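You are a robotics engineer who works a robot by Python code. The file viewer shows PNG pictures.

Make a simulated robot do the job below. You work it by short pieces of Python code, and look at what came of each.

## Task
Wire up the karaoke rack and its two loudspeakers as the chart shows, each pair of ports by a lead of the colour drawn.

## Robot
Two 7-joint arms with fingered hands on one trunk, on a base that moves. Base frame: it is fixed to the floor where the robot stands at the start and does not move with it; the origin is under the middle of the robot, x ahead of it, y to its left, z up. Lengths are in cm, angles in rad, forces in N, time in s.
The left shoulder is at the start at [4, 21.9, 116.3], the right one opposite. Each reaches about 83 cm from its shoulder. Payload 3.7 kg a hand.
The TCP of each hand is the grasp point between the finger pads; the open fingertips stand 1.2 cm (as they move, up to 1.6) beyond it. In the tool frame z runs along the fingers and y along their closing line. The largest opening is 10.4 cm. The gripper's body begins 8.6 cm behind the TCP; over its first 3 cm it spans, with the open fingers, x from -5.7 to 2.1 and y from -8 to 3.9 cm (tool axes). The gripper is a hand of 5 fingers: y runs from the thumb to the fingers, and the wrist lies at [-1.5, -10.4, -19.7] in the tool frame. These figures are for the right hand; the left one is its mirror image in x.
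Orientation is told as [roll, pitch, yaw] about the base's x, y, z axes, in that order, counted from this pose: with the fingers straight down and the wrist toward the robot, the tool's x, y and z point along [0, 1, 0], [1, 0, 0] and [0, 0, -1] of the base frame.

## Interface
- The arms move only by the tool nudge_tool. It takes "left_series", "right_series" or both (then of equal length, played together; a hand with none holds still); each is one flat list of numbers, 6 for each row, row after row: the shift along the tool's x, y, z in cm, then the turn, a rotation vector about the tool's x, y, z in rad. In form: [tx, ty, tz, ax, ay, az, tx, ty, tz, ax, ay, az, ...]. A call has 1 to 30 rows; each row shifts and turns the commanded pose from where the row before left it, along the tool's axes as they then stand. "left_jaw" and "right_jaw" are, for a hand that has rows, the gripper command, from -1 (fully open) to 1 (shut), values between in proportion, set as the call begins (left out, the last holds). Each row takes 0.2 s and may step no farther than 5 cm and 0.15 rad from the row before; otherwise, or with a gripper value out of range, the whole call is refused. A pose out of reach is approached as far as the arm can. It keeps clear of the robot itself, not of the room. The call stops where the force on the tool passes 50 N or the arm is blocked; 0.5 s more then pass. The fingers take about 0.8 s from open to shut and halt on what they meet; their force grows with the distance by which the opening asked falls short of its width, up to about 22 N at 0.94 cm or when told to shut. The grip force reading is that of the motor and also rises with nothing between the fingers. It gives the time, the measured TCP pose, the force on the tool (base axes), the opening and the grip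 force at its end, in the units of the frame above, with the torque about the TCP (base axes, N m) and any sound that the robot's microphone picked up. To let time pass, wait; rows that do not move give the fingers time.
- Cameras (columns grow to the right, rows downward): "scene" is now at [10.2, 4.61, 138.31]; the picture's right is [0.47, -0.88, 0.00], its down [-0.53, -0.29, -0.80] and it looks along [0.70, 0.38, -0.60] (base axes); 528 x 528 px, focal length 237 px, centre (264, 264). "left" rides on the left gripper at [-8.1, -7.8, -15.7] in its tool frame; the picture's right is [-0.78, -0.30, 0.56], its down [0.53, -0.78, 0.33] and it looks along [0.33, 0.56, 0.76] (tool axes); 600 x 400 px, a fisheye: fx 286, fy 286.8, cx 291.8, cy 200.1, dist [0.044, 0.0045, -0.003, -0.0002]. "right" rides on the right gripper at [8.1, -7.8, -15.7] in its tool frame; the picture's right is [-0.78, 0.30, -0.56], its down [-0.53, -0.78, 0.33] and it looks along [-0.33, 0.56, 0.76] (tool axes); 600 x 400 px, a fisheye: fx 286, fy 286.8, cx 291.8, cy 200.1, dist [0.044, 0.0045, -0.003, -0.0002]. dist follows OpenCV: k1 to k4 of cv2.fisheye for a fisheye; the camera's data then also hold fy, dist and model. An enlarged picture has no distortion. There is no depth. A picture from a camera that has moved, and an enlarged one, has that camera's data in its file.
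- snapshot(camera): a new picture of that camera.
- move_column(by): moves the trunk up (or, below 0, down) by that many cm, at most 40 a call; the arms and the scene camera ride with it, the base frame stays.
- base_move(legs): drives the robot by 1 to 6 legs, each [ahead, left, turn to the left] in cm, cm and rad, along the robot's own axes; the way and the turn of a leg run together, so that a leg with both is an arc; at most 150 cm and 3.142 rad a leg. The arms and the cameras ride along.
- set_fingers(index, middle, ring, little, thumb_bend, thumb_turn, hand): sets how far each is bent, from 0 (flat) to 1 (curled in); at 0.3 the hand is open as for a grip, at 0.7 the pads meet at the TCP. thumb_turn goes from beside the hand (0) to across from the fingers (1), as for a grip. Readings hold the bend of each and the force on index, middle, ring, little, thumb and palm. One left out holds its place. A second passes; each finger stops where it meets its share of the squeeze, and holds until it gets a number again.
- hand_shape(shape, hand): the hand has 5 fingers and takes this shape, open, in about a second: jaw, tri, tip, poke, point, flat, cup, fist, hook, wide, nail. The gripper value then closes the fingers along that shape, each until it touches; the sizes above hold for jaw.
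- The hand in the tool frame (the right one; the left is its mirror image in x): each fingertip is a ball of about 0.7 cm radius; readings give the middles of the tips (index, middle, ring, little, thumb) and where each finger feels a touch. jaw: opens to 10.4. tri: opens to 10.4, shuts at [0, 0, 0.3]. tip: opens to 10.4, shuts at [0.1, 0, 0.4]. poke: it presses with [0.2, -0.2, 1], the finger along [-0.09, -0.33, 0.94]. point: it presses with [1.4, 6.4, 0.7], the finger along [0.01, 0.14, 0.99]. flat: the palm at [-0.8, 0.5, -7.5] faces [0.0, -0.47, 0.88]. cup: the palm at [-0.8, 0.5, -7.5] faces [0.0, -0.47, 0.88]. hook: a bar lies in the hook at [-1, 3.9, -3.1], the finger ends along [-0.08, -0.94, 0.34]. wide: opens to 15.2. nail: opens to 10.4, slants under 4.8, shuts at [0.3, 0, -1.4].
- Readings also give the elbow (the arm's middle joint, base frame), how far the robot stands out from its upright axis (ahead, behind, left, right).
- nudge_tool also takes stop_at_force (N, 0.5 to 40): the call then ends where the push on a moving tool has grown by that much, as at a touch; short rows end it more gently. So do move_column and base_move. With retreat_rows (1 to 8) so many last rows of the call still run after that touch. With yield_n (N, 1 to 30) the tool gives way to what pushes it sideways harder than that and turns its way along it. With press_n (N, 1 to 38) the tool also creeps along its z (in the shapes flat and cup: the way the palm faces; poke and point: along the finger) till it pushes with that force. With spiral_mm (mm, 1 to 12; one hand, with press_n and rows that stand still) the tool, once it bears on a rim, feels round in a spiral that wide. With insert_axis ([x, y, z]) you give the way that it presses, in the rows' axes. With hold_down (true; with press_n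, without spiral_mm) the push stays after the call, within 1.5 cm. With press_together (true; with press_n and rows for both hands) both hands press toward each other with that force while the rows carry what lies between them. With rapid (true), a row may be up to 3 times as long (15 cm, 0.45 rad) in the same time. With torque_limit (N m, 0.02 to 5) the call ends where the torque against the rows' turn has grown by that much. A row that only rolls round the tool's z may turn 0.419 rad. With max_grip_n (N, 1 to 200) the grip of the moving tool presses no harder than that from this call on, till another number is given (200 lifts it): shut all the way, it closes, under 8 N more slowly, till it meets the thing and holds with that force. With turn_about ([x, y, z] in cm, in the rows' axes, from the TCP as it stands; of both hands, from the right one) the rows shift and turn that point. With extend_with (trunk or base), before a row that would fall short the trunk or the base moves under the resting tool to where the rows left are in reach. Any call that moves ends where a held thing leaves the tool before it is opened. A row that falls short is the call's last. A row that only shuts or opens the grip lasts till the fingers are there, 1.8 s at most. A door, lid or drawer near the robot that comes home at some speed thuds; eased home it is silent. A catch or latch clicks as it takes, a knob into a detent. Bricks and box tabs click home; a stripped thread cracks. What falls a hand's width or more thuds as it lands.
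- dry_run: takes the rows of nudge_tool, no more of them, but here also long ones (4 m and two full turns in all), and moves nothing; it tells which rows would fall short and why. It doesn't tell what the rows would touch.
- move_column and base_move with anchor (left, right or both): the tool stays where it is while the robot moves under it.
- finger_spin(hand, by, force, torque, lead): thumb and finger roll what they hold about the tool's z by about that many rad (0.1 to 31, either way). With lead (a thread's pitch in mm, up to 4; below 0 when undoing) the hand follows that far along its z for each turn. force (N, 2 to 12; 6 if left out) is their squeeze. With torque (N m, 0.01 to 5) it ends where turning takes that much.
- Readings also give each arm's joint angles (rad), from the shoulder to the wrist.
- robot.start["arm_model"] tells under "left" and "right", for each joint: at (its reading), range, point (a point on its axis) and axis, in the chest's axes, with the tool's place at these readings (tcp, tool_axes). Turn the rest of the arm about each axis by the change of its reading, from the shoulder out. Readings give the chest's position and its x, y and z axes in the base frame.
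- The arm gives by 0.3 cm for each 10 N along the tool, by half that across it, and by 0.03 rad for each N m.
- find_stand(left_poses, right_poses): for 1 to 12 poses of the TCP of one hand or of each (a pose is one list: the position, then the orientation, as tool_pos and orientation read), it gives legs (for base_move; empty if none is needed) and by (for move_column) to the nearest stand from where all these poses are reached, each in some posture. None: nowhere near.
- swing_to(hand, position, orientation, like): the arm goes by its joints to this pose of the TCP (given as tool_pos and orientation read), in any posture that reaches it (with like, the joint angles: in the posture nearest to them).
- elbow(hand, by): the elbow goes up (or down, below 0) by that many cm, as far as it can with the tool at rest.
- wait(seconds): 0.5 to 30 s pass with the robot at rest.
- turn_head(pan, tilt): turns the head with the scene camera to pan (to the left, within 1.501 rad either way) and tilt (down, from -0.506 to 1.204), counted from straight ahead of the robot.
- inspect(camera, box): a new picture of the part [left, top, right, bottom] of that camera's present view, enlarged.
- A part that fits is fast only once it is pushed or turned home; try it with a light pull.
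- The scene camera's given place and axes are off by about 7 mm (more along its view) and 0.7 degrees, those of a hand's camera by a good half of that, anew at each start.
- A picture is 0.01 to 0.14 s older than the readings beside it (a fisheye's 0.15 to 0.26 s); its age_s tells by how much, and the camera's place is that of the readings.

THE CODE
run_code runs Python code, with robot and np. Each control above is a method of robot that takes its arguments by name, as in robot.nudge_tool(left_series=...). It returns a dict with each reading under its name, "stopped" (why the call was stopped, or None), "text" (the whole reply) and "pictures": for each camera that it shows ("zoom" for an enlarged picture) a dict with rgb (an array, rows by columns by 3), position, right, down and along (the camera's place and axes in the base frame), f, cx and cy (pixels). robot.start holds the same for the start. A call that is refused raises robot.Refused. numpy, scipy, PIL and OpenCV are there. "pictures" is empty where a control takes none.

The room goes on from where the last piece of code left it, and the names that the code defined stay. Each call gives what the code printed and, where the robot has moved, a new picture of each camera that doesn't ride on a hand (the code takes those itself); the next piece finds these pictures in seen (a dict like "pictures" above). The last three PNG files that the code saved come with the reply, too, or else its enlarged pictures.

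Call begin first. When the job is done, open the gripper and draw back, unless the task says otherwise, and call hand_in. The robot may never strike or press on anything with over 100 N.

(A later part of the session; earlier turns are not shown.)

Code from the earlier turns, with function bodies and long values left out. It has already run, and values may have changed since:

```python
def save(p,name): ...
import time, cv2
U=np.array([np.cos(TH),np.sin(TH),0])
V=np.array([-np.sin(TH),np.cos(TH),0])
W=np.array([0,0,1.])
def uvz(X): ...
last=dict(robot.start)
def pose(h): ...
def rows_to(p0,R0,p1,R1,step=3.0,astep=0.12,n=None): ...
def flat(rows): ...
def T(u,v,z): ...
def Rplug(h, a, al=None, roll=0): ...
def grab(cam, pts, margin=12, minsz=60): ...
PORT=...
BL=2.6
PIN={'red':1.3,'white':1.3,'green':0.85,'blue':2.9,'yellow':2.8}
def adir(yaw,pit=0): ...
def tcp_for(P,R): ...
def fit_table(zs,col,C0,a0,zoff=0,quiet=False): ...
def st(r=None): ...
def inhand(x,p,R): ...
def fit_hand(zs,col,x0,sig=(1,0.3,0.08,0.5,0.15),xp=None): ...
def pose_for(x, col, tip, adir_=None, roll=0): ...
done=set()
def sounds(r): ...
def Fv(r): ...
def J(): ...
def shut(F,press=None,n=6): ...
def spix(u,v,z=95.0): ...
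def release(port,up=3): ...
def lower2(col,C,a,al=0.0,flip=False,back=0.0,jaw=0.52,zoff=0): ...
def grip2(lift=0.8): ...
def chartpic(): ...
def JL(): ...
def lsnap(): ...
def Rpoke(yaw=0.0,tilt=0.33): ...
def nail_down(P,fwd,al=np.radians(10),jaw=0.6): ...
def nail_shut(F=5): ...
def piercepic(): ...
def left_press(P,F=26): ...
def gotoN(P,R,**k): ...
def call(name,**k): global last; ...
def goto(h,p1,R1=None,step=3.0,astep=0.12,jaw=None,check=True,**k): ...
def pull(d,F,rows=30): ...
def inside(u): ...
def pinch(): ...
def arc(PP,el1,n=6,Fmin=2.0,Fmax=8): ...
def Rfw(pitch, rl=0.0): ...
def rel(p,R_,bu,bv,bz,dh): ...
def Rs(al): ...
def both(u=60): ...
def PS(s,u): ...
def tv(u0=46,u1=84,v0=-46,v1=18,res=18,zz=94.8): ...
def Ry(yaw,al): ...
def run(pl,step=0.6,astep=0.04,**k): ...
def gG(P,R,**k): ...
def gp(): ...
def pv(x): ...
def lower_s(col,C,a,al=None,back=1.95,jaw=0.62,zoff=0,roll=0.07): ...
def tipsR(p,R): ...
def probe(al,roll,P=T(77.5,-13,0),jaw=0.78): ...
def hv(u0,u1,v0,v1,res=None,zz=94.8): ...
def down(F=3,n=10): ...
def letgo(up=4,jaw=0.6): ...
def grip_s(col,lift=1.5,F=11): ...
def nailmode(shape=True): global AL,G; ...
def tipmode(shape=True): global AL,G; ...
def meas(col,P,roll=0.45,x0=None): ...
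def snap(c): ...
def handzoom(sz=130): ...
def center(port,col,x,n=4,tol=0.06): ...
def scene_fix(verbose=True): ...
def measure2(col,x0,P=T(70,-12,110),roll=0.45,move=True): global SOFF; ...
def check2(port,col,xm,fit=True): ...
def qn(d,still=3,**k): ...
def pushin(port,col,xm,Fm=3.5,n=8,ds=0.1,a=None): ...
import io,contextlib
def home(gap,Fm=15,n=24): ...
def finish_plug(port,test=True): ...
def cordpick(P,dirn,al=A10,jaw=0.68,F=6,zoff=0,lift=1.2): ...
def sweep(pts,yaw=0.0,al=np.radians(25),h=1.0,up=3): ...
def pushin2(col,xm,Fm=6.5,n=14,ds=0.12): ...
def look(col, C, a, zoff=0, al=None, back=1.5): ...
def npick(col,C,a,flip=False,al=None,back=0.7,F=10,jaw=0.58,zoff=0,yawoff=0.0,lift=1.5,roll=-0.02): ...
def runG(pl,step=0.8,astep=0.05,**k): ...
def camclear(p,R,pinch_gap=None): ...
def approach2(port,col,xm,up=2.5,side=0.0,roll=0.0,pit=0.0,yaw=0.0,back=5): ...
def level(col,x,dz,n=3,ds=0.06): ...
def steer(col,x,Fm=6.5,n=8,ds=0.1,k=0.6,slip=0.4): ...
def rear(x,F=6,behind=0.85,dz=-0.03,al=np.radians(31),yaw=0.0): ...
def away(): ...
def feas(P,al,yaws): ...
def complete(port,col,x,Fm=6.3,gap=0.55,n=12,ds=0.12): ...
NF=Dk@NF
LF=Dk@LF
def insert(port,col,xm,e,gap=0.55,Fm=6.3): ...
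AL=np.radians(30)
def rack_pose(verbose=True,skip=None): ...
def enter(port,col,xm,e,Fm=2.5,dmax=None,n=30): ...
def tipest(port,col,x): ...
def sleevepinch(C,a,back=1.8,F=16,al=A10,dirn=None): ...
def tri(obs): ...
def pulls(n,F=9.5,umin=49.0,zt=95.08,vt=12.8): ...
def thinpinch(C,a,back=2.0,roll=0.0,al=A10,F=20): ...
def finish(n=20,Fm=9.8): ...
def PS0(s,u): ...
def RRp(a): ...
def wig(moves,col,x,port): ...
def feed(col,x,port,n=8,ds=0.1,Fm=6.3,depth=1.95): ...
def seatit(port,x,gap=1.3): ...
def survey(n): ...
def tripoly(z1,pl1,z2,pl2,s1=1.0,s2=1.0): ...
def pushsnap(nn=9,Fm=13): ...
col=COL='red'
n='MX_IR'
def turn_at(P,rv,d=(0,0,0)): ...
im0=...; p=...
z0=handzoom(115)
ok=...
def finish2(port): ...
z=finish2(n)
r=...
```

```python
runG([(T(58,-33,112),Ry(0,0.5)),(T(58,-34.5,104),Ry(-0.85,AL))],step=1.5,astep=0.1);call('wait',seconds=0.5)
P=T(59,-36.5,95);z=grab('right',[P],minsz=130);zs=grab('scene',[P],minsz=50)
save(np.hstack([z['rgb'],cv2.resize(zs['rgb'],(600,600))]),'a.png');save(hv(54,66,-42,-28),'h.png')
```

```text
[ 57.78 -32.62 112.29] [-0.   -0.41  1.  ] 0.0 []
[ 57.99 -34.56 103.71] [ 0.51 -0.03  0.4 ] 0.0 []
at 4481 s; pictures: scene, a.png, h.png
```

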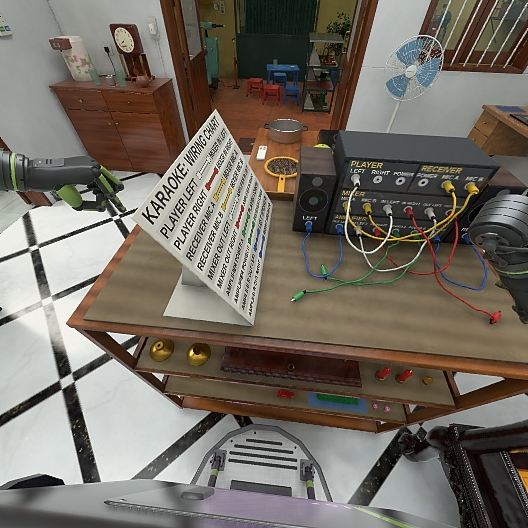

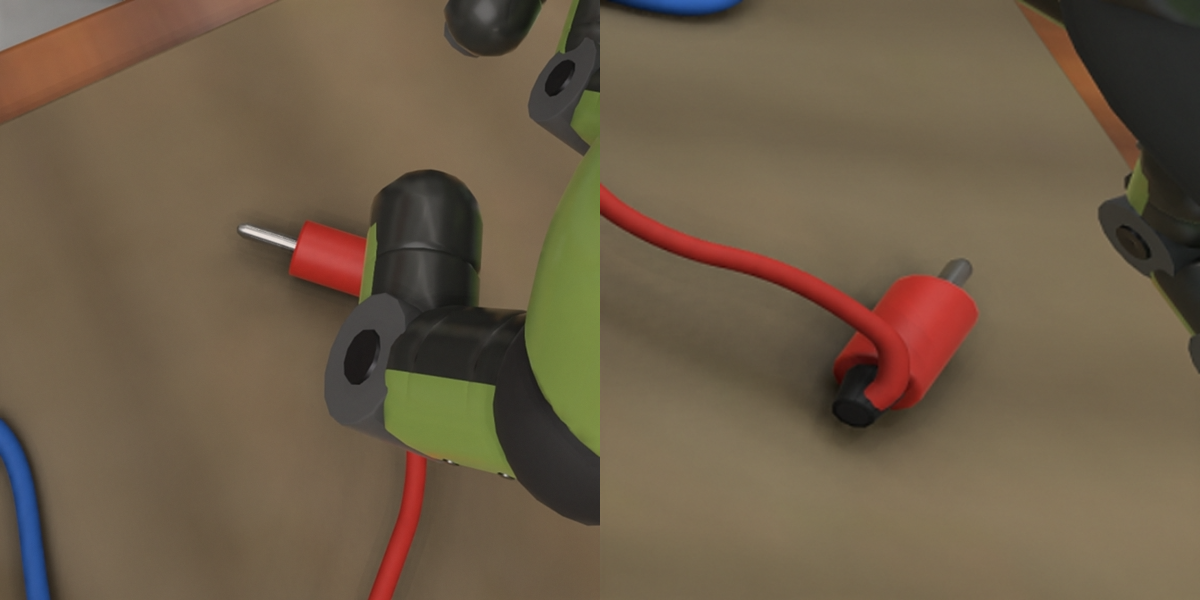

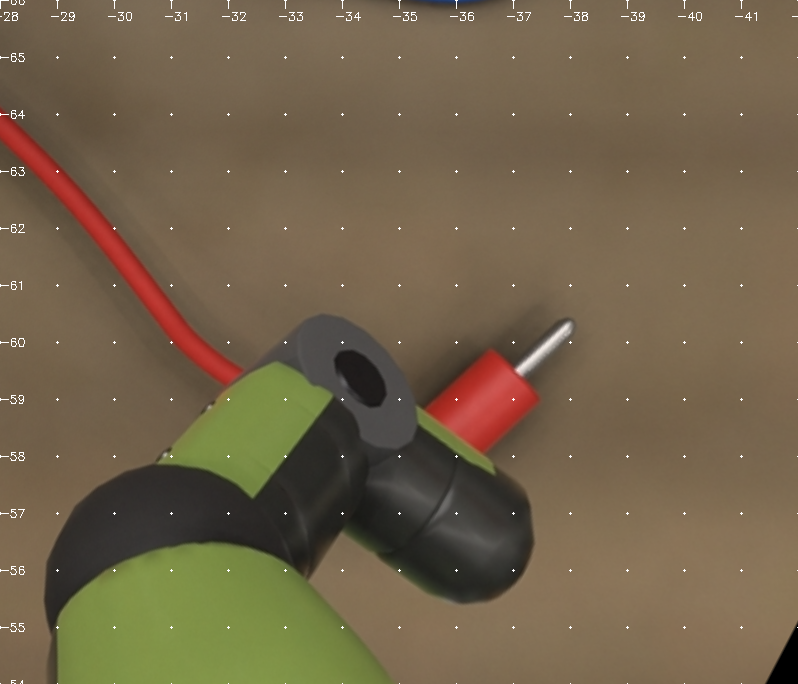

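```python
runG([(T(56.3,-32.6,102),Ry(-0.85,AL))],step=1.0,astep=0.1);call('wait',seconds=0.5)
P=T(58.5,-36.1,95);z=grab('right',[P],minsz=130);zs=grab('scene',[P],minsz=50)
save(np.hstack([z['rgb'],cv2.resize(zs['rgb'],(600,600))]),'a.png');save(hv(54,66,-42,-28),'h.png')
```

```text
[ 56.22 -32.23 102.26] [-0.22 -0.05  0.5 ] 0.0 []
at 4482 s; pictures: scene, a.png, h.png
```

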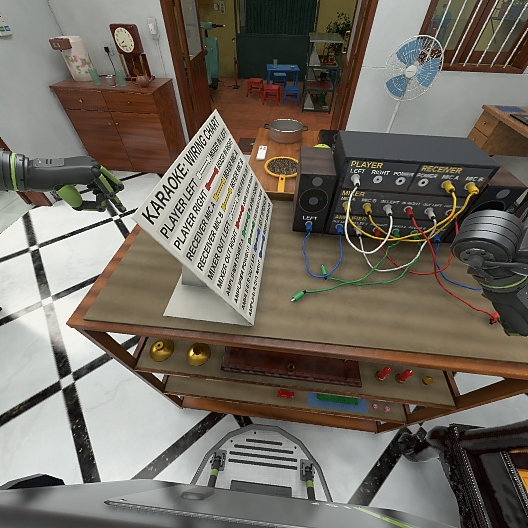

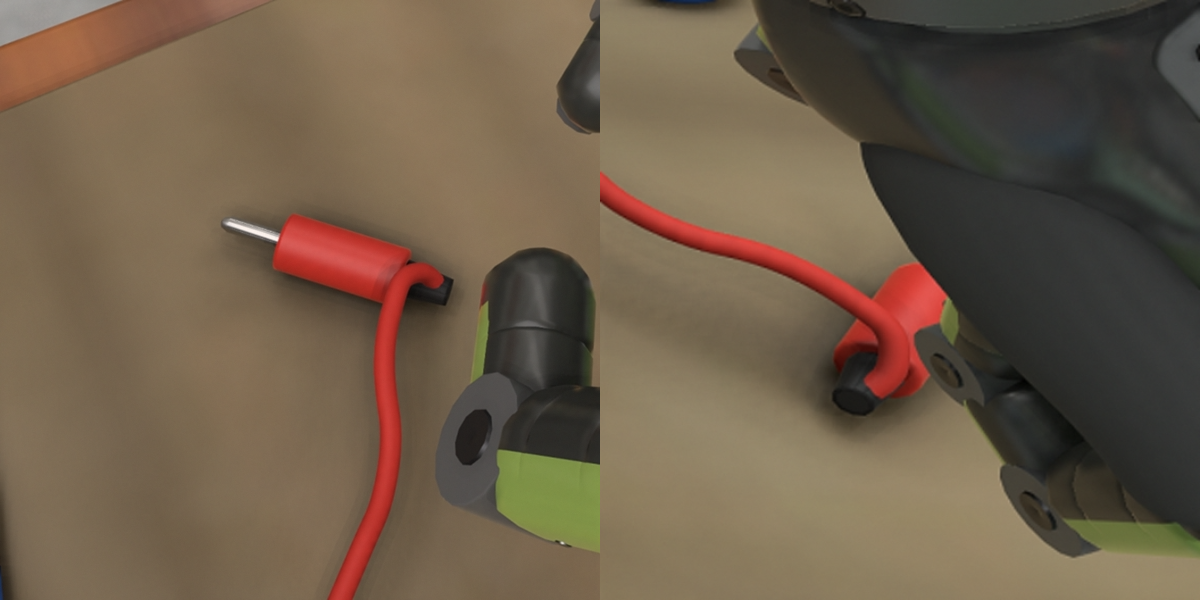

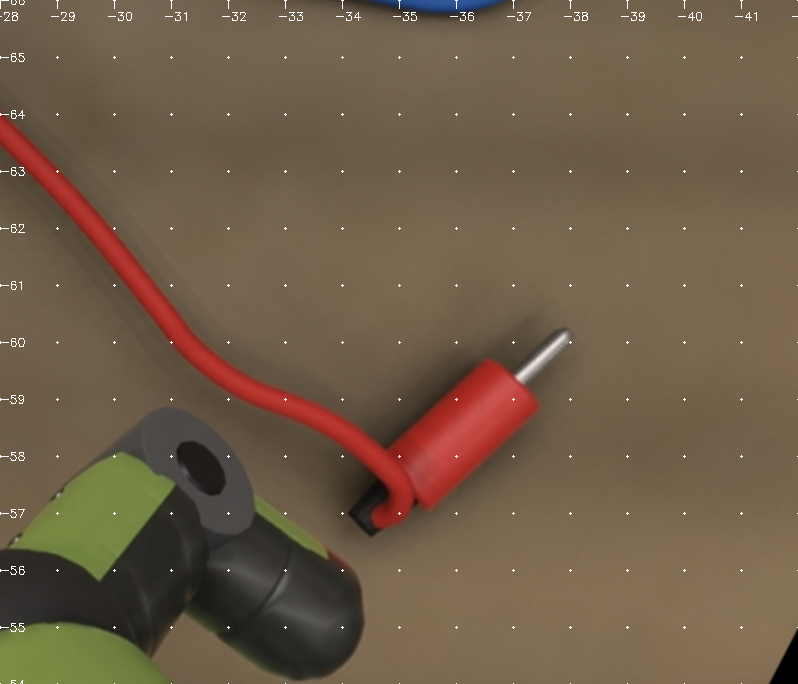

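```python
C,a,im=fit_table([z],col,T(58.5,-36.1,95),adir(-0.85));print(uvz(C),a@U,a@V)
im=npick(col,C,a,back=0.55,jaw=0.56);r=shut(16,n=6);st(r);print(r.get('right_touch'));save(np.hstack([im,handzoom(130)['rgb']]),'a.png')
```

```text
red C [ 58.42 -35.94  95.  ] yaw -0.826 medres 0.016
[ 58.42 -35.94  95.  ] 0.6780028342490464 -0.7350592879151043
red C [ 58.49 -36.06  95.  ] yaw -0.816 medres 0.023
red C [ 58.55 -35.98  95.  ] yaw -0.82 medres 0.024
down [95.18 95.22] [0.0, 0.0, 0.0, 0.1, 4.7, 0.1]
tcp [ 57.99 -35.8   93.67] F [1.01 0.88 3.8 ] w 0.62 ff 7.1 8.2 tips [0.39, 0.77, -1.38] [0.41, -1.28, -1.52] []
tcp [ 58.08 -35.92  93.82] F [0.21 0.45 4.49] w 0.58 ff 10.7 11.3 tips [0.39, 0.77, -1.38] [0.41, -1.28, -1.52] []
[[0.29, 0.38, -1.38], None, None, None, [0.39, -0.86, -1.18]]
tcp [ 58.09 -36.02  95.26] F [-0.2  -0.17 -0.11] w 0.51 ff 5.3 5.4 tips [0.35, 0.86, -1.29] [0.28, -1.2, -1.58] []
[[0.34, 0.45, -1.18], None, None, None, [0.3, -0.75, -1.34]]
tcp [ 58.1  -36.01  95.25] F [ 0.06 -0.13 -0.22] w 0.38 ff 6.6 6.7 tips [0.35, 0.86, -1.29] [0.28, -1.2, -1.58] []
[[0.25, 0.3, -1.21], None, None, None, [0.27, -0.79, -1.14]]
at 4497 s; pictures: scene, a.png
```

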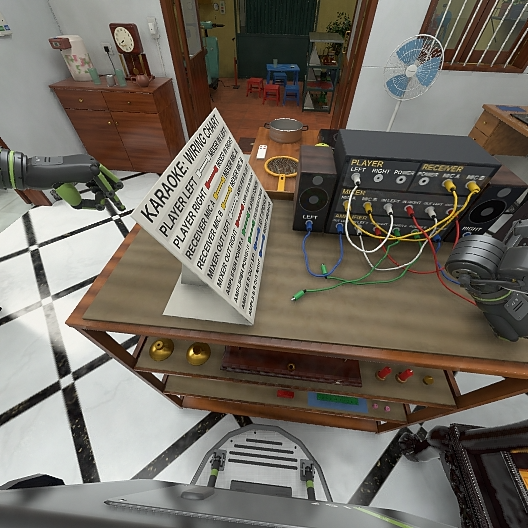

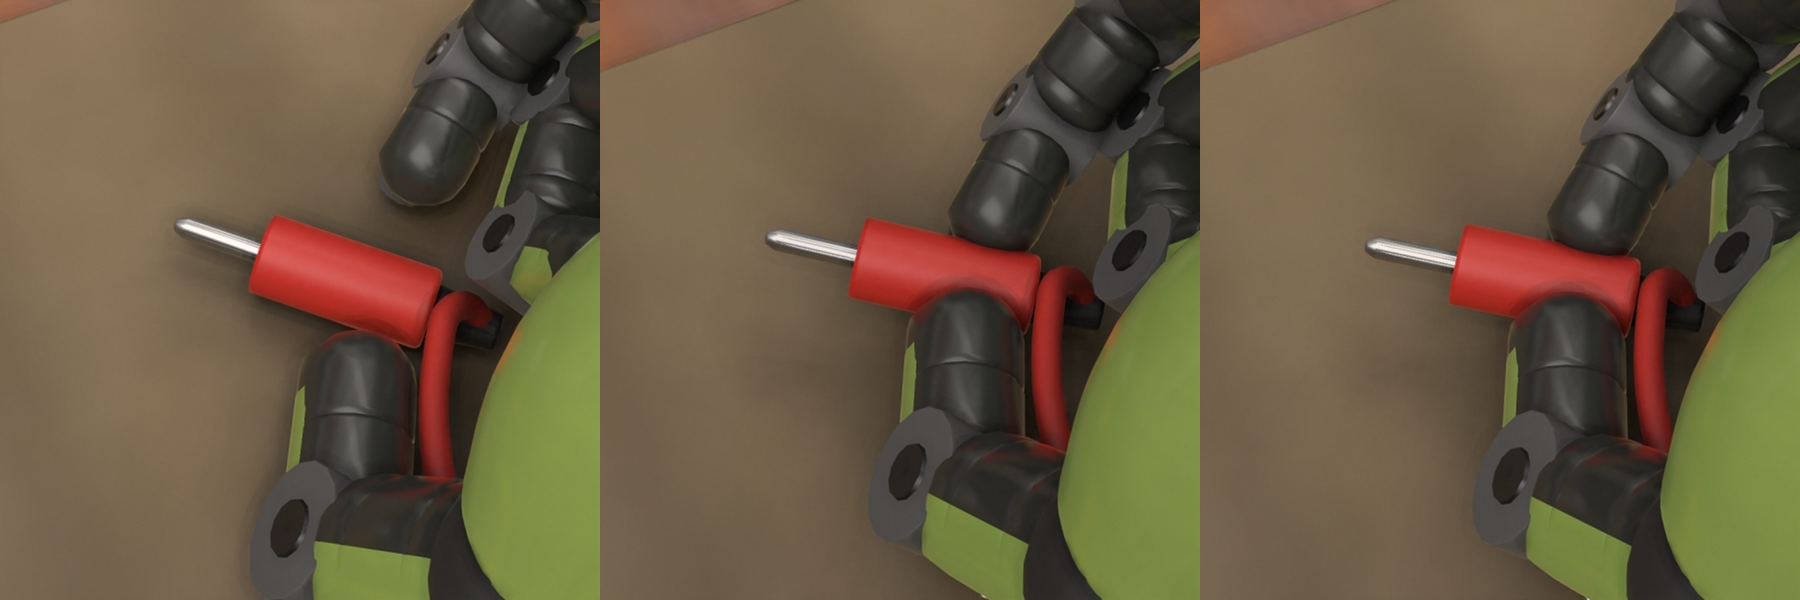

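```python
r=runG([(T(59,-34,101),Ry(-0.75,AL)),(T(61,-26,110),Ry(-0.3,AL)),(T(65,-17,115),Ry(0.1,AL))],step=0.7)
x,im=measure2(col,np.array([0.65,0.1,-0.25,0.1,0]),P=T(70,-15,115.2));xm=x.copy();print(x,last.get('right_touch'))
save(im,'a.png')
save(grab('scene',[T(62,0,95),T(62,-32,95),T(81,0,117),T(81,-32,117)],margin=1)['rgb'],'b.png')
```

```text
[ 58.88 -33.73 100.83] [-0.32 -0.44 -1.6 ] 6.6 []
[ 61.13 -25.99 109.84] [-0.61 -0.77  0.3 ] 6.5 []
[ 64.94 -17.16 115.06] [-1.38 -0.16  0.8 ] 6.6 []
tcp [ 69.92 -14.51 113.95] F [-0.17 -0.06 -0.23] w 0.38 ff 6.9 6.8 tips [0.35, 0.86, -1.29] [0.17, -1.3, -1.53] []
rings ['PL_R', 'PL_P', 'RC_P'] shift [-0.44  0.02  0.07] rot [0.0004, -0.0002, -0.0009] res 0.005
scene rings 3 shift [-0.11  0.03 -0.01] rot [-0.002, 0.0036, -0.0026] res 0.009
in hand [0.581, 0.174, -0.24, 0.124, 0.011, 0.0, -0.0]
in hand [0.575, 0.175, -0.238, 0.115, -0.005, 0.0, -0.0, 0.02, -0.035]
in hand [0.577, 0.158, -0.272, 0.115, -0.005, 0.0, 0.0, -0.0, -0.003]
[ 0.58  0.16 -0.27  0.12 -0.01] [[0.3, 0.32, -1.11], None, None, None, [0.32, -0.84, -1.15]]
at 4512 s; pictures: scene, a.png, b.png
```

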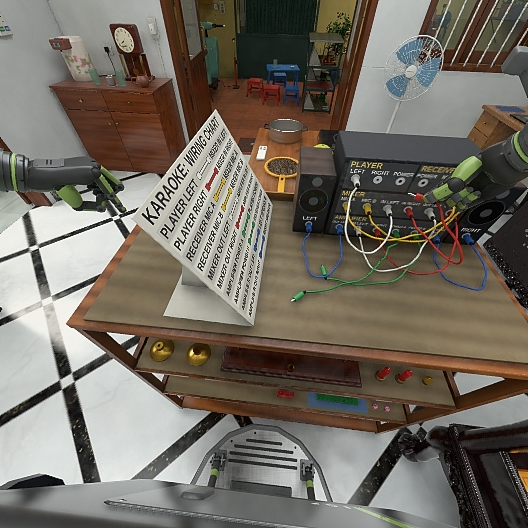

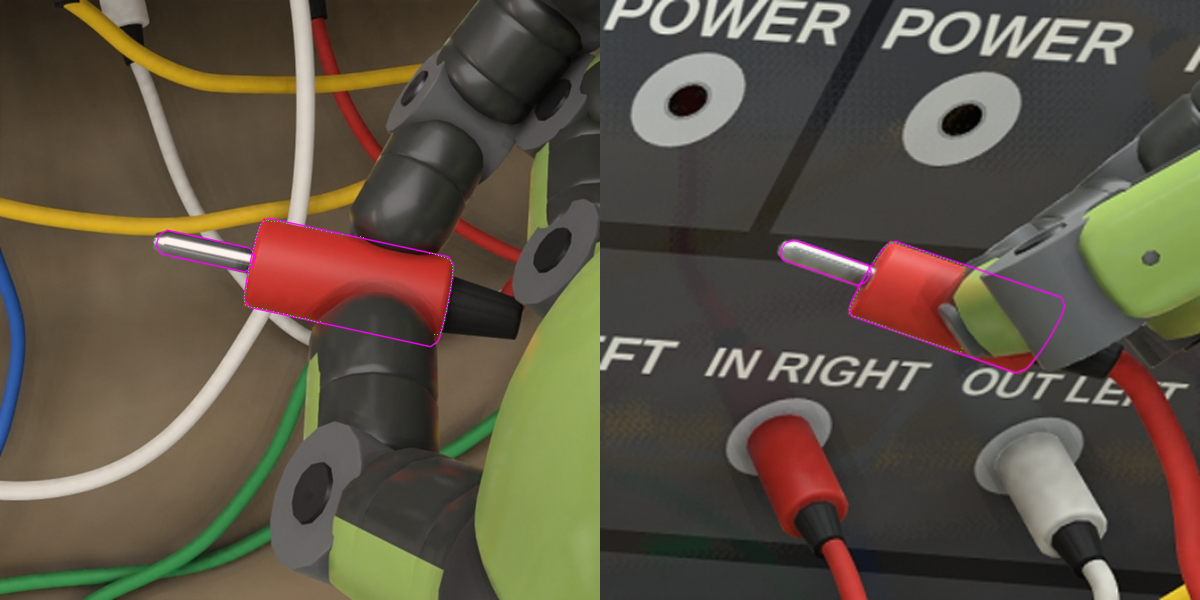

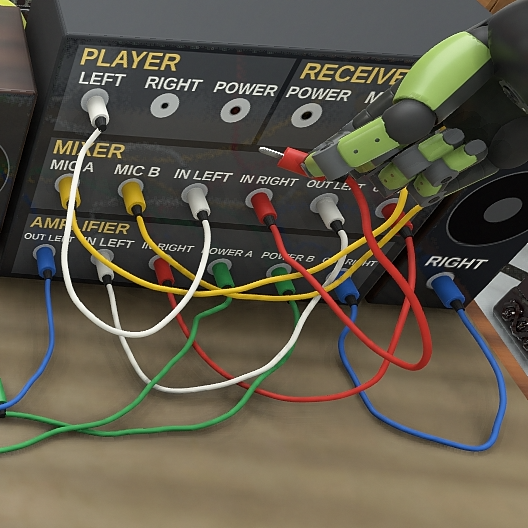

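```python
n='PL_R'
p1,R=pose_for(xm,col,PORT[n]-NF*4.5+3*W,NF);gG(T(69,-11,116),R,step=0.6);gG(T(72,-9.8,115),R,step=0.6)
x,e=approach2(n,col,xm,up=1.5,back=3.5)
def enter2(port,col,xm,e,Fm=2.2,n=22,slip=0.15):
    for i in range(n):
        F=Fv(last)
        lat=-e[1:]*0.6 if e[0]<0.35 else np.clip(F[1:]*0.05,-.08,.08)
        r=qn([min(0.25,max(0.12,-e[0]-0.15)) if e[0]<0.2 else 0.12,lat[0],lat[1]]);F=Fv(r)
        print('F',F,'w',r['right_gripper_width'],r['right_finger forces'][0],sounds(r),end=' ')
        if r['stopped']: break
        x,e,a=check2(port,col,xm)
        if F[0]<-(1.0 if e[0]<0.2 else Fm) or e[0]>PIN[col] or sounds(r) or xm[0]-x[0]>slip: break
    return x,e
x,e=enter2(n,col,xm,e)
xf,im0=fit_hand([handzoom(115)],col,x,sig=(0.5,0.3,0.3,0.4,0.1));st();print(last.get('right_touch'))
save(np.hstack([im0,handzoom(260)['rgb']]),'a.png')
```

```text
camera to face with pin 60% in: 2.11
tip-port [-0.59  0.12  0.04] dir [-0.01  0.  ] dx [ 0.    0.02 -0.  ]
tip-port [-0.58  0.14  0.05] dir [-0.01  0.  ] dx [ 0.    0.03 -0.  ]
tip-port [-0.51 -0.05 -0.  ] dir [-0.01  0.  ] dx [ 0.    0.02 -0.01]
q [2.061, 0.339, -2.11, 1.477, -1.763, 1.702, -0.267] elbow [ 48.82 -20.01 134.77]
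tcp [ 77.44 -10.01 111.3 ] F [0.16 0.08 0.04] w 0.37 ff 6.9 6.7 tips [0.35, 0.86, -1.29] [0.17, -1.3, -1.53] []
F [ 0.12  0.28 -0.23] w 0.37 7.0 [] tip-port [-0.45 -0.01 -0.  ] dir [-0.01 -0.  ] dx [ 0.    0.02 -0.01]
F [ 0.32 -0.03 -0.44] w 0.37 7.0 [] tip-port [-0.18 -0.03  0.02] dir [-0.  0.] dx [-0.    0.02 -0.  ]
F [ 0.12  0.12 -0.32] w 0.37 6.9 [] tip-port [-0.04  0.   -0.04] dir [-0.01  0.  ] dx [ 0.    0.02 -0.01]
F [-0.01  0.07  0.  ] w 0.37 7.0 [] tip-port [0.1  0.06 0.05] dir [-0.  0.] dx [-0.    0.03  0.  ]
F [-0.06 -0.02  0.27] w 0.37 7.0 [] tip-port [ 0.1  -0.03 -0.1 ] dir [-0.01  0.  ] dx [ 0.    0.02 -0.01]
F [ 0.24  0.05 -0.27] w 0.37 7.2 [] tip-port [ 0.33 -0.12 -0.  ] dir [-0.01  0.  ] dx [-0.    0.02 -0.  ]
F [-0.01  0.16 -0.16] w 0.35 6.4 [] tip-port [ 0.56 -0.07  0.02] dir [-0.01  0.  ] dx [ 0.11  0.04 -0.  ]
F [-1.28  0.15 -0.36] w 0.36 7.9 [] tip-port [0.77 0.1  0.11] dir [-0.  0.] dx [ 0.08  0.04 -0.  ]
F [-0.01  0.36  0.  ] w 0.36 7.2 [] tip-port [ 0.88 -0.15 -0.  ] dir [-0.06  0.  ] dx [ 0.03  0.02 -0.05]
F [-0.62  0.2   0.  ] w 0.36 7.5 [] tip-port [0.81 0.06 0.09] dir [-0.03  0.  ] dx [ 0.02  0.03 -0.03]
F [-1.89  0.31  0.08] w 0.36 7.5 [] tip-port [0.83 0.06 0.11] dir [-0.04  0.  ] dx [ 0.01  0.03 -0.03]
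F [-2.    0.28  0.28] w 0.35 11.7 ['heard: snap'] tip-port [ 1.    0.02 -0.02] dir [-0.02  0.  ] dx [-0.04  0.   -0.01]
in hand [0.54, 0.166, -0.254, 0.114, 0.021, 0.0, -0.0]
tcp [ 79.    -9.93 111.28] F [-2.    0.3   0.28] w 0.35 ff 11.7 11.7 tips [0.34, 0.8, -1.23] [0.32, -1.3, -1.41] ['heard: snap']
[[0.17, 0.22, -1.03], None, None, None, [0.3, -0.84, -1.14]]
at 4533 s; pictures: scene, a.png
```

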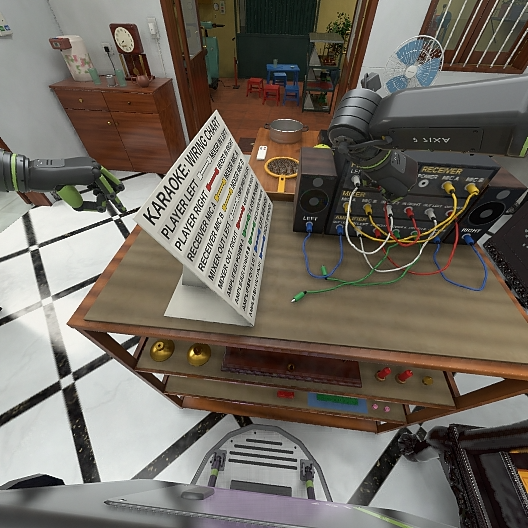

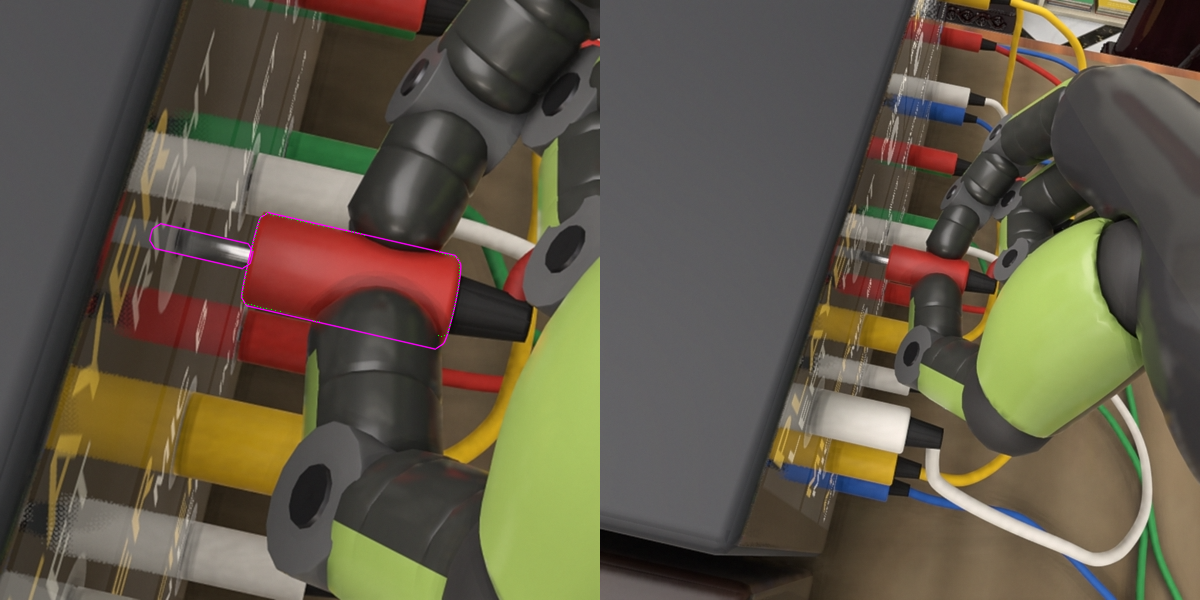

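```python
x=xf.copy()
for i in range(8):
    F=Fv(last);r=qn([0.1,np.clip(F[1]*0.05,-.08,.08),np.clip(F[2]*0.05,-.08,.08)]);F=Fv(r)
    with contextlib.redirect_stdout(io.StringIO()): x,im=fit_hand([handzoom(115)],col,x,sig=(0.5,0.3,0.3,0.4,0.1))
    p,R=pose('right');C,a=inhand(x,p,R)
    print(F,r['right_gripper_width'],r['right_finger forces'][0],sounds(r),np.round(x,2),tipest(n,col,x),np.round([a@LF,a[2]],2))
    if r['stopped'] or F[0]<-5.5 or r['right_gripper_width']<0.2 or xf[0]-x[0]>0.25: break
save(im,'a.png')
```

```text
[-2.42  0.16 -0.18] 0.31 15.0 [] [ 0.54  0.14 -0.26  0.12  0.01] [1.04 0.03 0.03] [0.   0.02]
[-3.39 -0.22 -0.54] 0.31 15.8 [] [ 0.51  0.18 -0.24  0.09  0.03] [1.03 0.02 0.11] [-0.03  0.04]
[-3.45 -0.55 -0.52] 0.31 15.4 [] [ 0.51  0.18 -0.24  0.08  0.03] [1.36 0.16 0.26] [-0.04  0.04]
[-3.32  0.31 -0.21] 0.31 15.8 [] [ 0.51  0.18 -0.24  0.09  0.03] [1.4  0.18 0.28] [-0.03  0.03]
[-4.21 -0.15 -0.06] 0.31 15.7 [] [ 0.5   0.18 -0.25  0.09  0.02] [1.4  0.17 0.24] [-0.03  0.03]
[-5.38 -0.08  0.16] 0.31 15.6 [] [ 0.46  0.16 -0.25  0.09  0.04] [1.31 0.14 0.11] [-0.03  0.04]
[-5.71 -0.23  0.19] 0.29 15.8 [] [ 0.44  0.15 -0.26  0.09  0.04] [1.34 0.14 0.12] [-0.03  0.04]
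at 4540 s; pictures: scene, a.png
```

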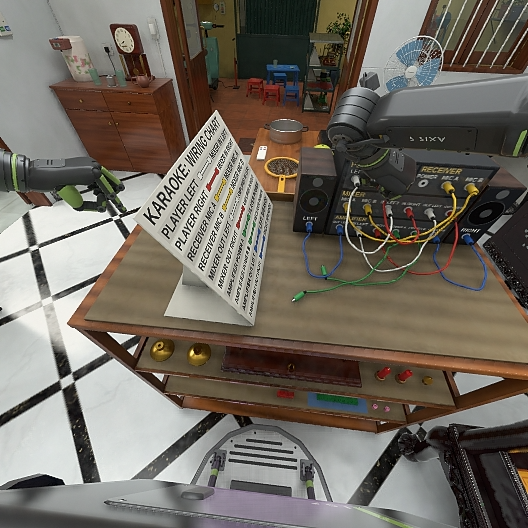

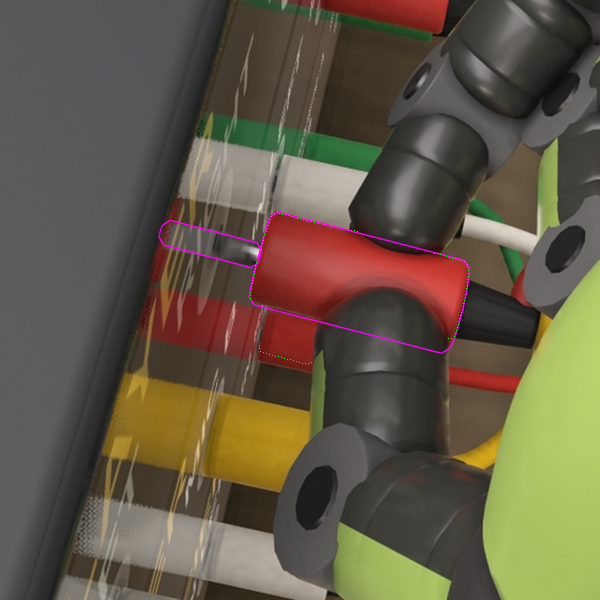

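```python
def rear2(x,col,F=6,roll=0.0):
    F0=Fv(last);r=qn([max(-0.5,F0[0]*0.045),np.clip(F0[1]*0.04,-.1,.1),np.clip(F0[2]*0.04,-.1,.1)],still=2)
    r=call('nudge_tool',right_series=[0]*24,right_jaw=0.58);print(sounds(r))
    p,R=pose('right');C,a=inhand(x,p,R);P=C-NF*(BL/2+0.85)-0.03*W-0.03*LF
    R1=Rplug('right',NF,np.radians(31),roll=roll)
    r=call('nudge_tool',right_series=flat(rows_to(p,R,tcp_for(P,R1),R1,0.4,0.04)+[[0]*6]*3));print(sounds(r))
    xx,im0=fit_hand([handzoom(115)],col,np.array([2.15,0,0.0,0,0]),sig=(0.5,0.5,0.15,0.2,0.03))
    p,R=pose('right');C,a=inhand(xx,p,R);d=C-a*2.15-gp();d=np.array([d@NF,d@LF,d[2]]);print('sleeve-G',np.round(d,2))
    if np.abs(d).max()<0.5 and np.abs(d).max()>0.12: qn(list(d))
    return im0
im0=rear2(x,col);r=shut(6);st(r);print(r.get('right_touch'));z0=handzoom(115);ok=False
if r['right_finger forces'][0]>0.8: ok=home(0.55,Fm=13.5)
save(np.hstack([im0,z0['rgb'],handzoom(115)['rgb']]),'a.png');print(ok)
```

```text
[]
[]
in hand [2.024, -0.123, -0.082, -0.024, 0.006, 0.0, -0.0]
sleeve-G [-0.12 -0.07 -0.1 ]
tcp [ 77.76  -9.78 110.72] F [-0.61 -0.99 -0.17] w 0.01 ff 6.0 4.9 tips [0.38, 0.37, -1.34] [0.3, -1.23, -1.49] []
[[0.47, 0.01, -1.25], None, None, None, [0.34, -0.72, -1.41]]
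-0.08 F [-2.66 -0.44  0.29] w 0.01 6.1 6.0 []
-0.05 F [-5.18 -0.42  0.64] w 0.01 8.5 5.9 []
0.13 F [-5.89 -0.47  0.23] w 0.01 8.7 5.9 []
0.13 F [-7.82 -0.77 -0.08] w 0.02 10.9 5.8 []
0.43 F [-9.47 -0.76 -0.15] w 0.02 11.2 6.0 []
0.67 F [-8.1  -0.43  0.06] w 0.02 10.8 6.0 []
0.7 F [-8.09 -0.69  0.38] w 0.02 11.0 5.9 ['heard: snap']
True
at 4554 s; pictures: scene, a.png
```

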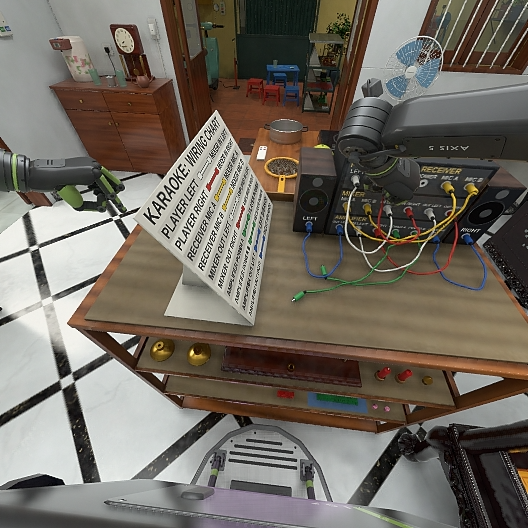

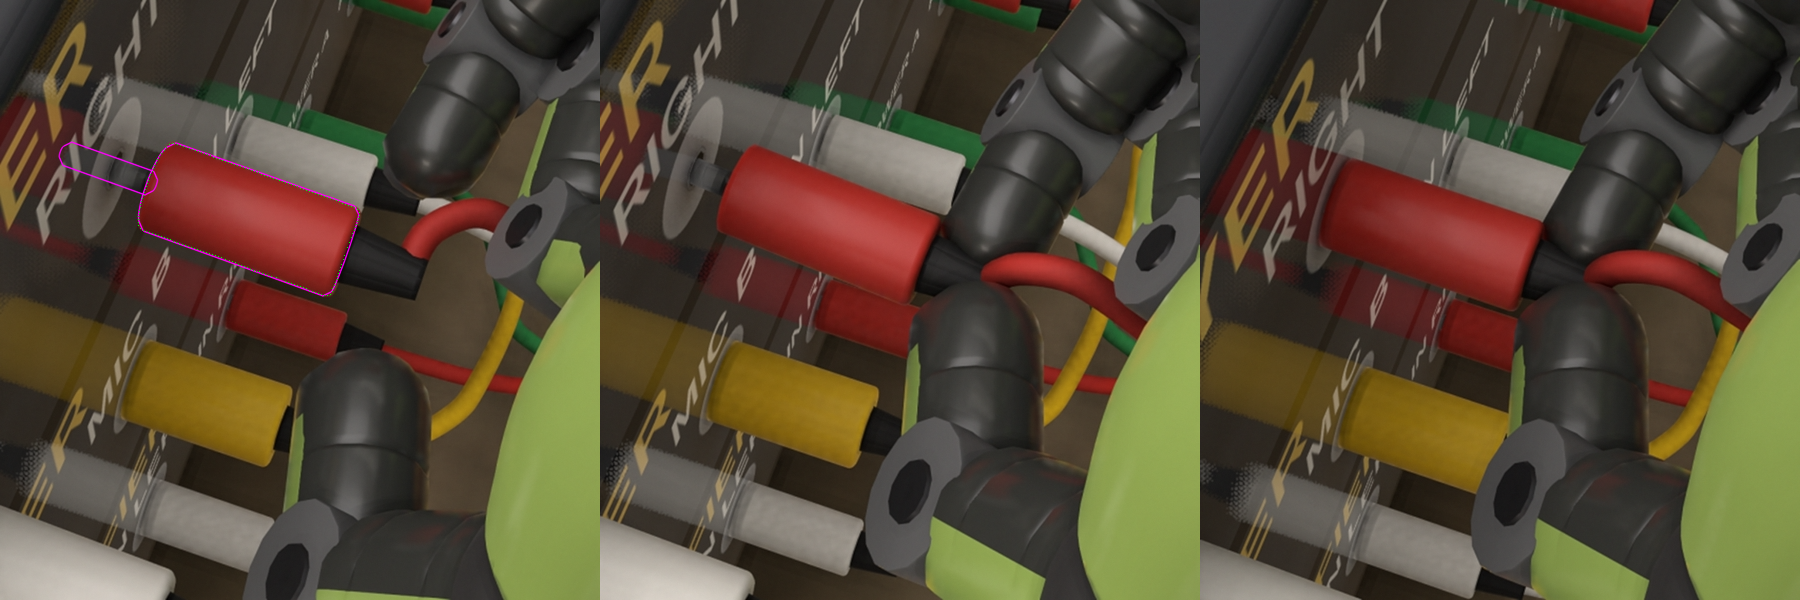

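```python
z=finish2(n)
if z is not None:
    r=qn([-3,0,3]);print(sounds(r),Fv(r));away();save(tv(),'t.png')
    save(np.hstack([z['rgb'],cv2.resize(grab('scene',[T(66,4,95),T(66,-32,95),T(81,4,117),T(81,-32,117)],margin=1)['rgb'],(600,600))]),'a.png')
    save(grab('scene',[T(64,-6,95),T(64,-26,95),T(80,-6,100),T(80,-26,100)],margin=1)['rgb'],'b.png')
```

```text
home [-8.1  -0.39 -0.24] []
home [-9.03  0.15 -0.35] []
home [-11.27   0.9    0.03] []
home [-13.03   0.41  -0.05] []
pull [ 4.79 -0.79  0.45] []
press [-5.32 -0.11  0.15] []
[]
[] [-0.35  0.09 -0.07]
at 4578 s; pictures: scene, t.png, a.png, b.png
```

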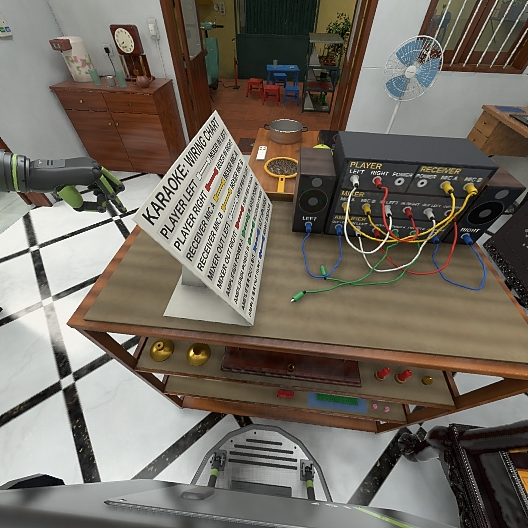

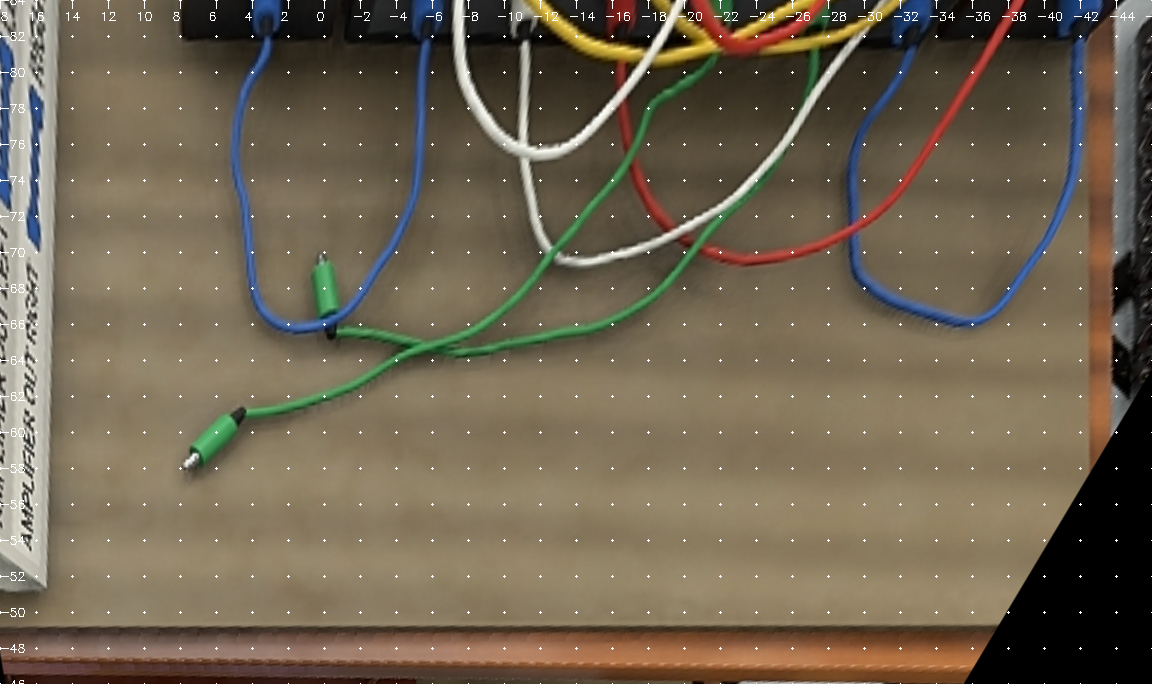

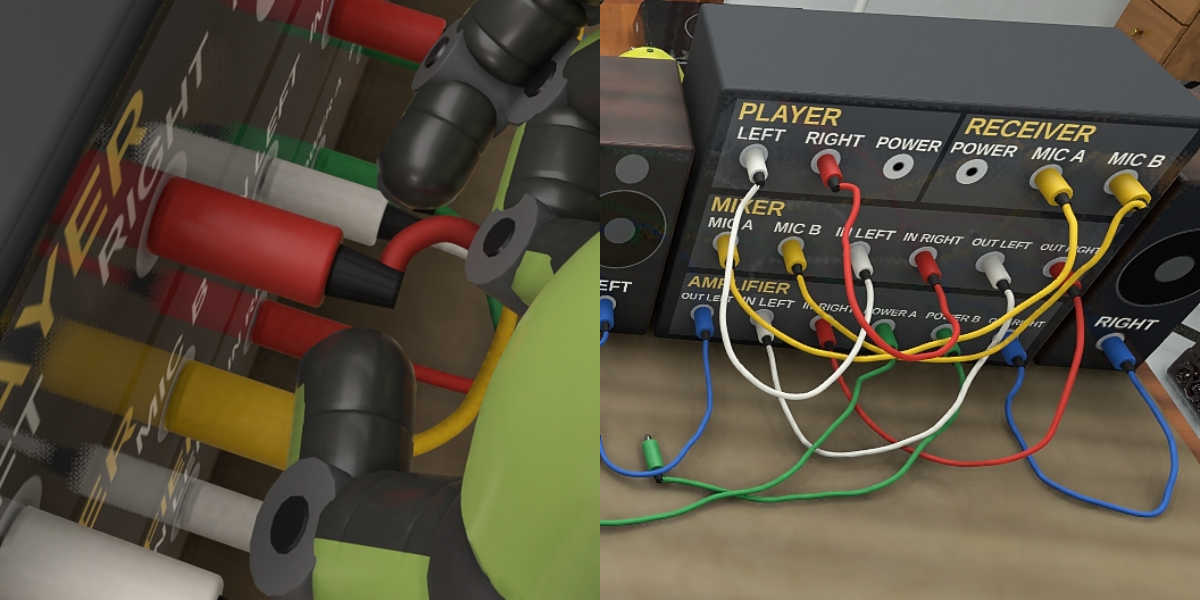

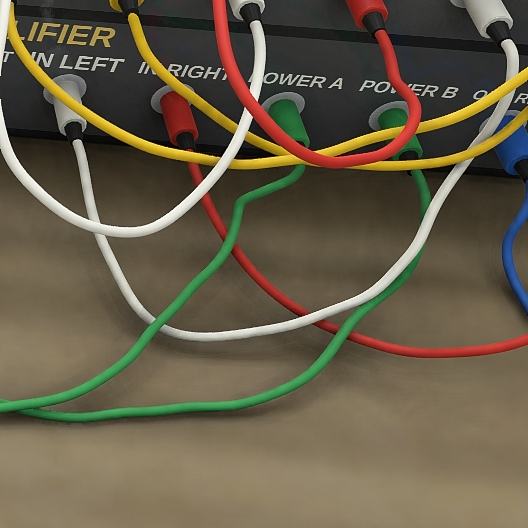

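```python
r=call('base_move',legs=[[-9.3,0,0]])
col=COL='green'
runG([(T(54,-15,114),Ry(1.4,0.5)),(T(58,0,108),Ry(1.9,AL)),(T(61,3,104),Ry(2.15,AL))],step=1.2,astep=0.08);J()
P=T(59.5,6.2,95);z=grab('right',[P],minsz=130);C,a,im=fit_table([z],col,P,adir(2.4));print(uvz(C),np.arctan2(a@V,a@U))
save(np.hstack([im,cv2.resize(grab('scene',[T(55,12,95),T(55,-20,95),T(78,12,115),T(78,-20,115)],margin=1)['rgb'],(600,600))]),'a.png')
```

```text
[ 54.08 -14.69 113.9 ] [ 0.36 -0.2   0.4 ] 0.0 []
[ 58.11  -0.   108.16] [ 0.8 -0.1 -0.1] 0.0 []
[ 60.97   3.07 103.93] [-0.41 -0.41  0.2 ] 0.0 []
q [1.702, 0.742, -1.829, 1.566, -1.047, 0.668, -2.978] elbow [ 36.72 -31.34 123.74]
green C [59.23  6.09 94.98] yaw 2.335 medres 0.006
[59.23  6.09 94.98] 2.335212418371159
at 4590 s; pictures: scene, a.png
```

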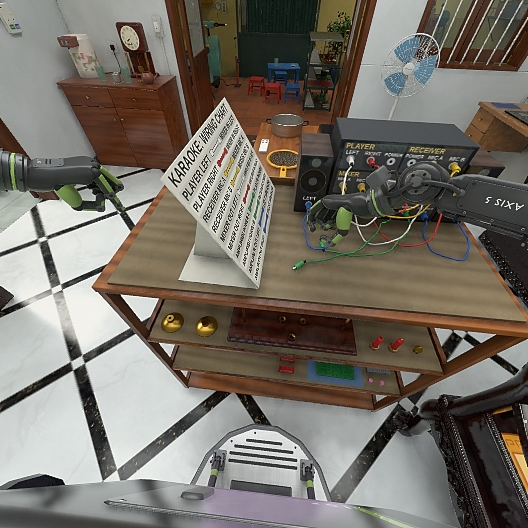

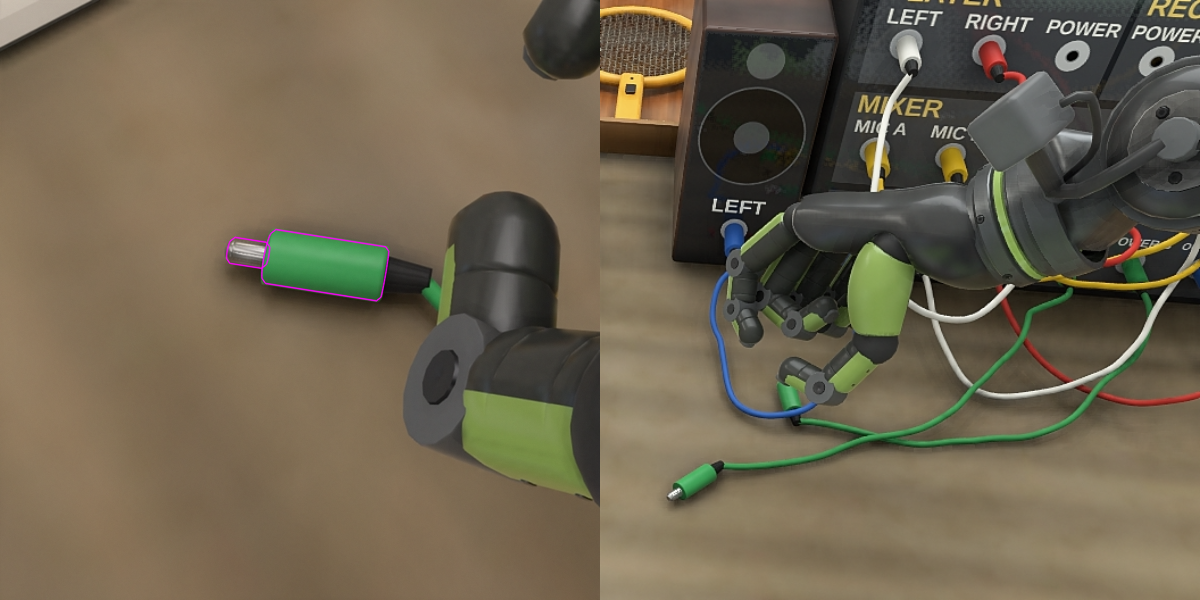

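```python
im=npick(col,C,a,back=0.7,jaw=0.55,yawoff=-0.15);r=shut(16,n=6);st(r);print(r.get('right_touch'));J();save(np.hstack([im,handzoom(130)['rgb']]),'a.png')
```

```text
green C [59.25  6.19 94.98] yaw 2.339 medres 0.013
green C [59.2   6.14 94.98] yaw 2.344 medres 0.01
down [95.19 95.18] [0.1, 0.0, 0.0, 0.0, 3.8, 0.0]
tcp [59.64  6.09 93.64] F [-0.56 -0.51  3.69] w 0.64 ff 6.4 8.5 tips [0.4, 0.98, -1.39] [0.3, -1.28, -1.59] []
tcp [59.62  6.1  93.65] F [-0.4  -0.34  3.94] w 0.57 ff 10.0 11.1 tips [0.42, 0.77, -1.44] [0.3, -1.28, -1.59] []
[[0.32, 0.48, -1.33], None, None, None, [0.27, -0.84, -1.14]]
tcp [59.74  6.05 94.88] F [ 0.38 -0.11 -0.5 ] w 0.51 ff 4.4 4.6 tips [0.43, 0.91, -1.3] [0.35, -1.31, -1.44] []
[[0.29, 0.42, -1.11], None, None, None, [0.22, -0.73, -1.32]]
tcp [59.74  6.07 94.87] F [ 0.14 -0.04 -0.03] w 0.43 ff 6.9 7.1 tips [0.4, 0.73, -1.34] [0.35, -1.31, -1.44] []
[[0.33, 0.36, -1.22], None, None, None, [0.36, -0.74, -1.15]]
q [1.48, 0.695, -1.763, 1.56, -1.203, 0.564, -2.99] elbow [ 37.46 -29.97 118.82]
at 4605 s; pictures: scene, a.png
```

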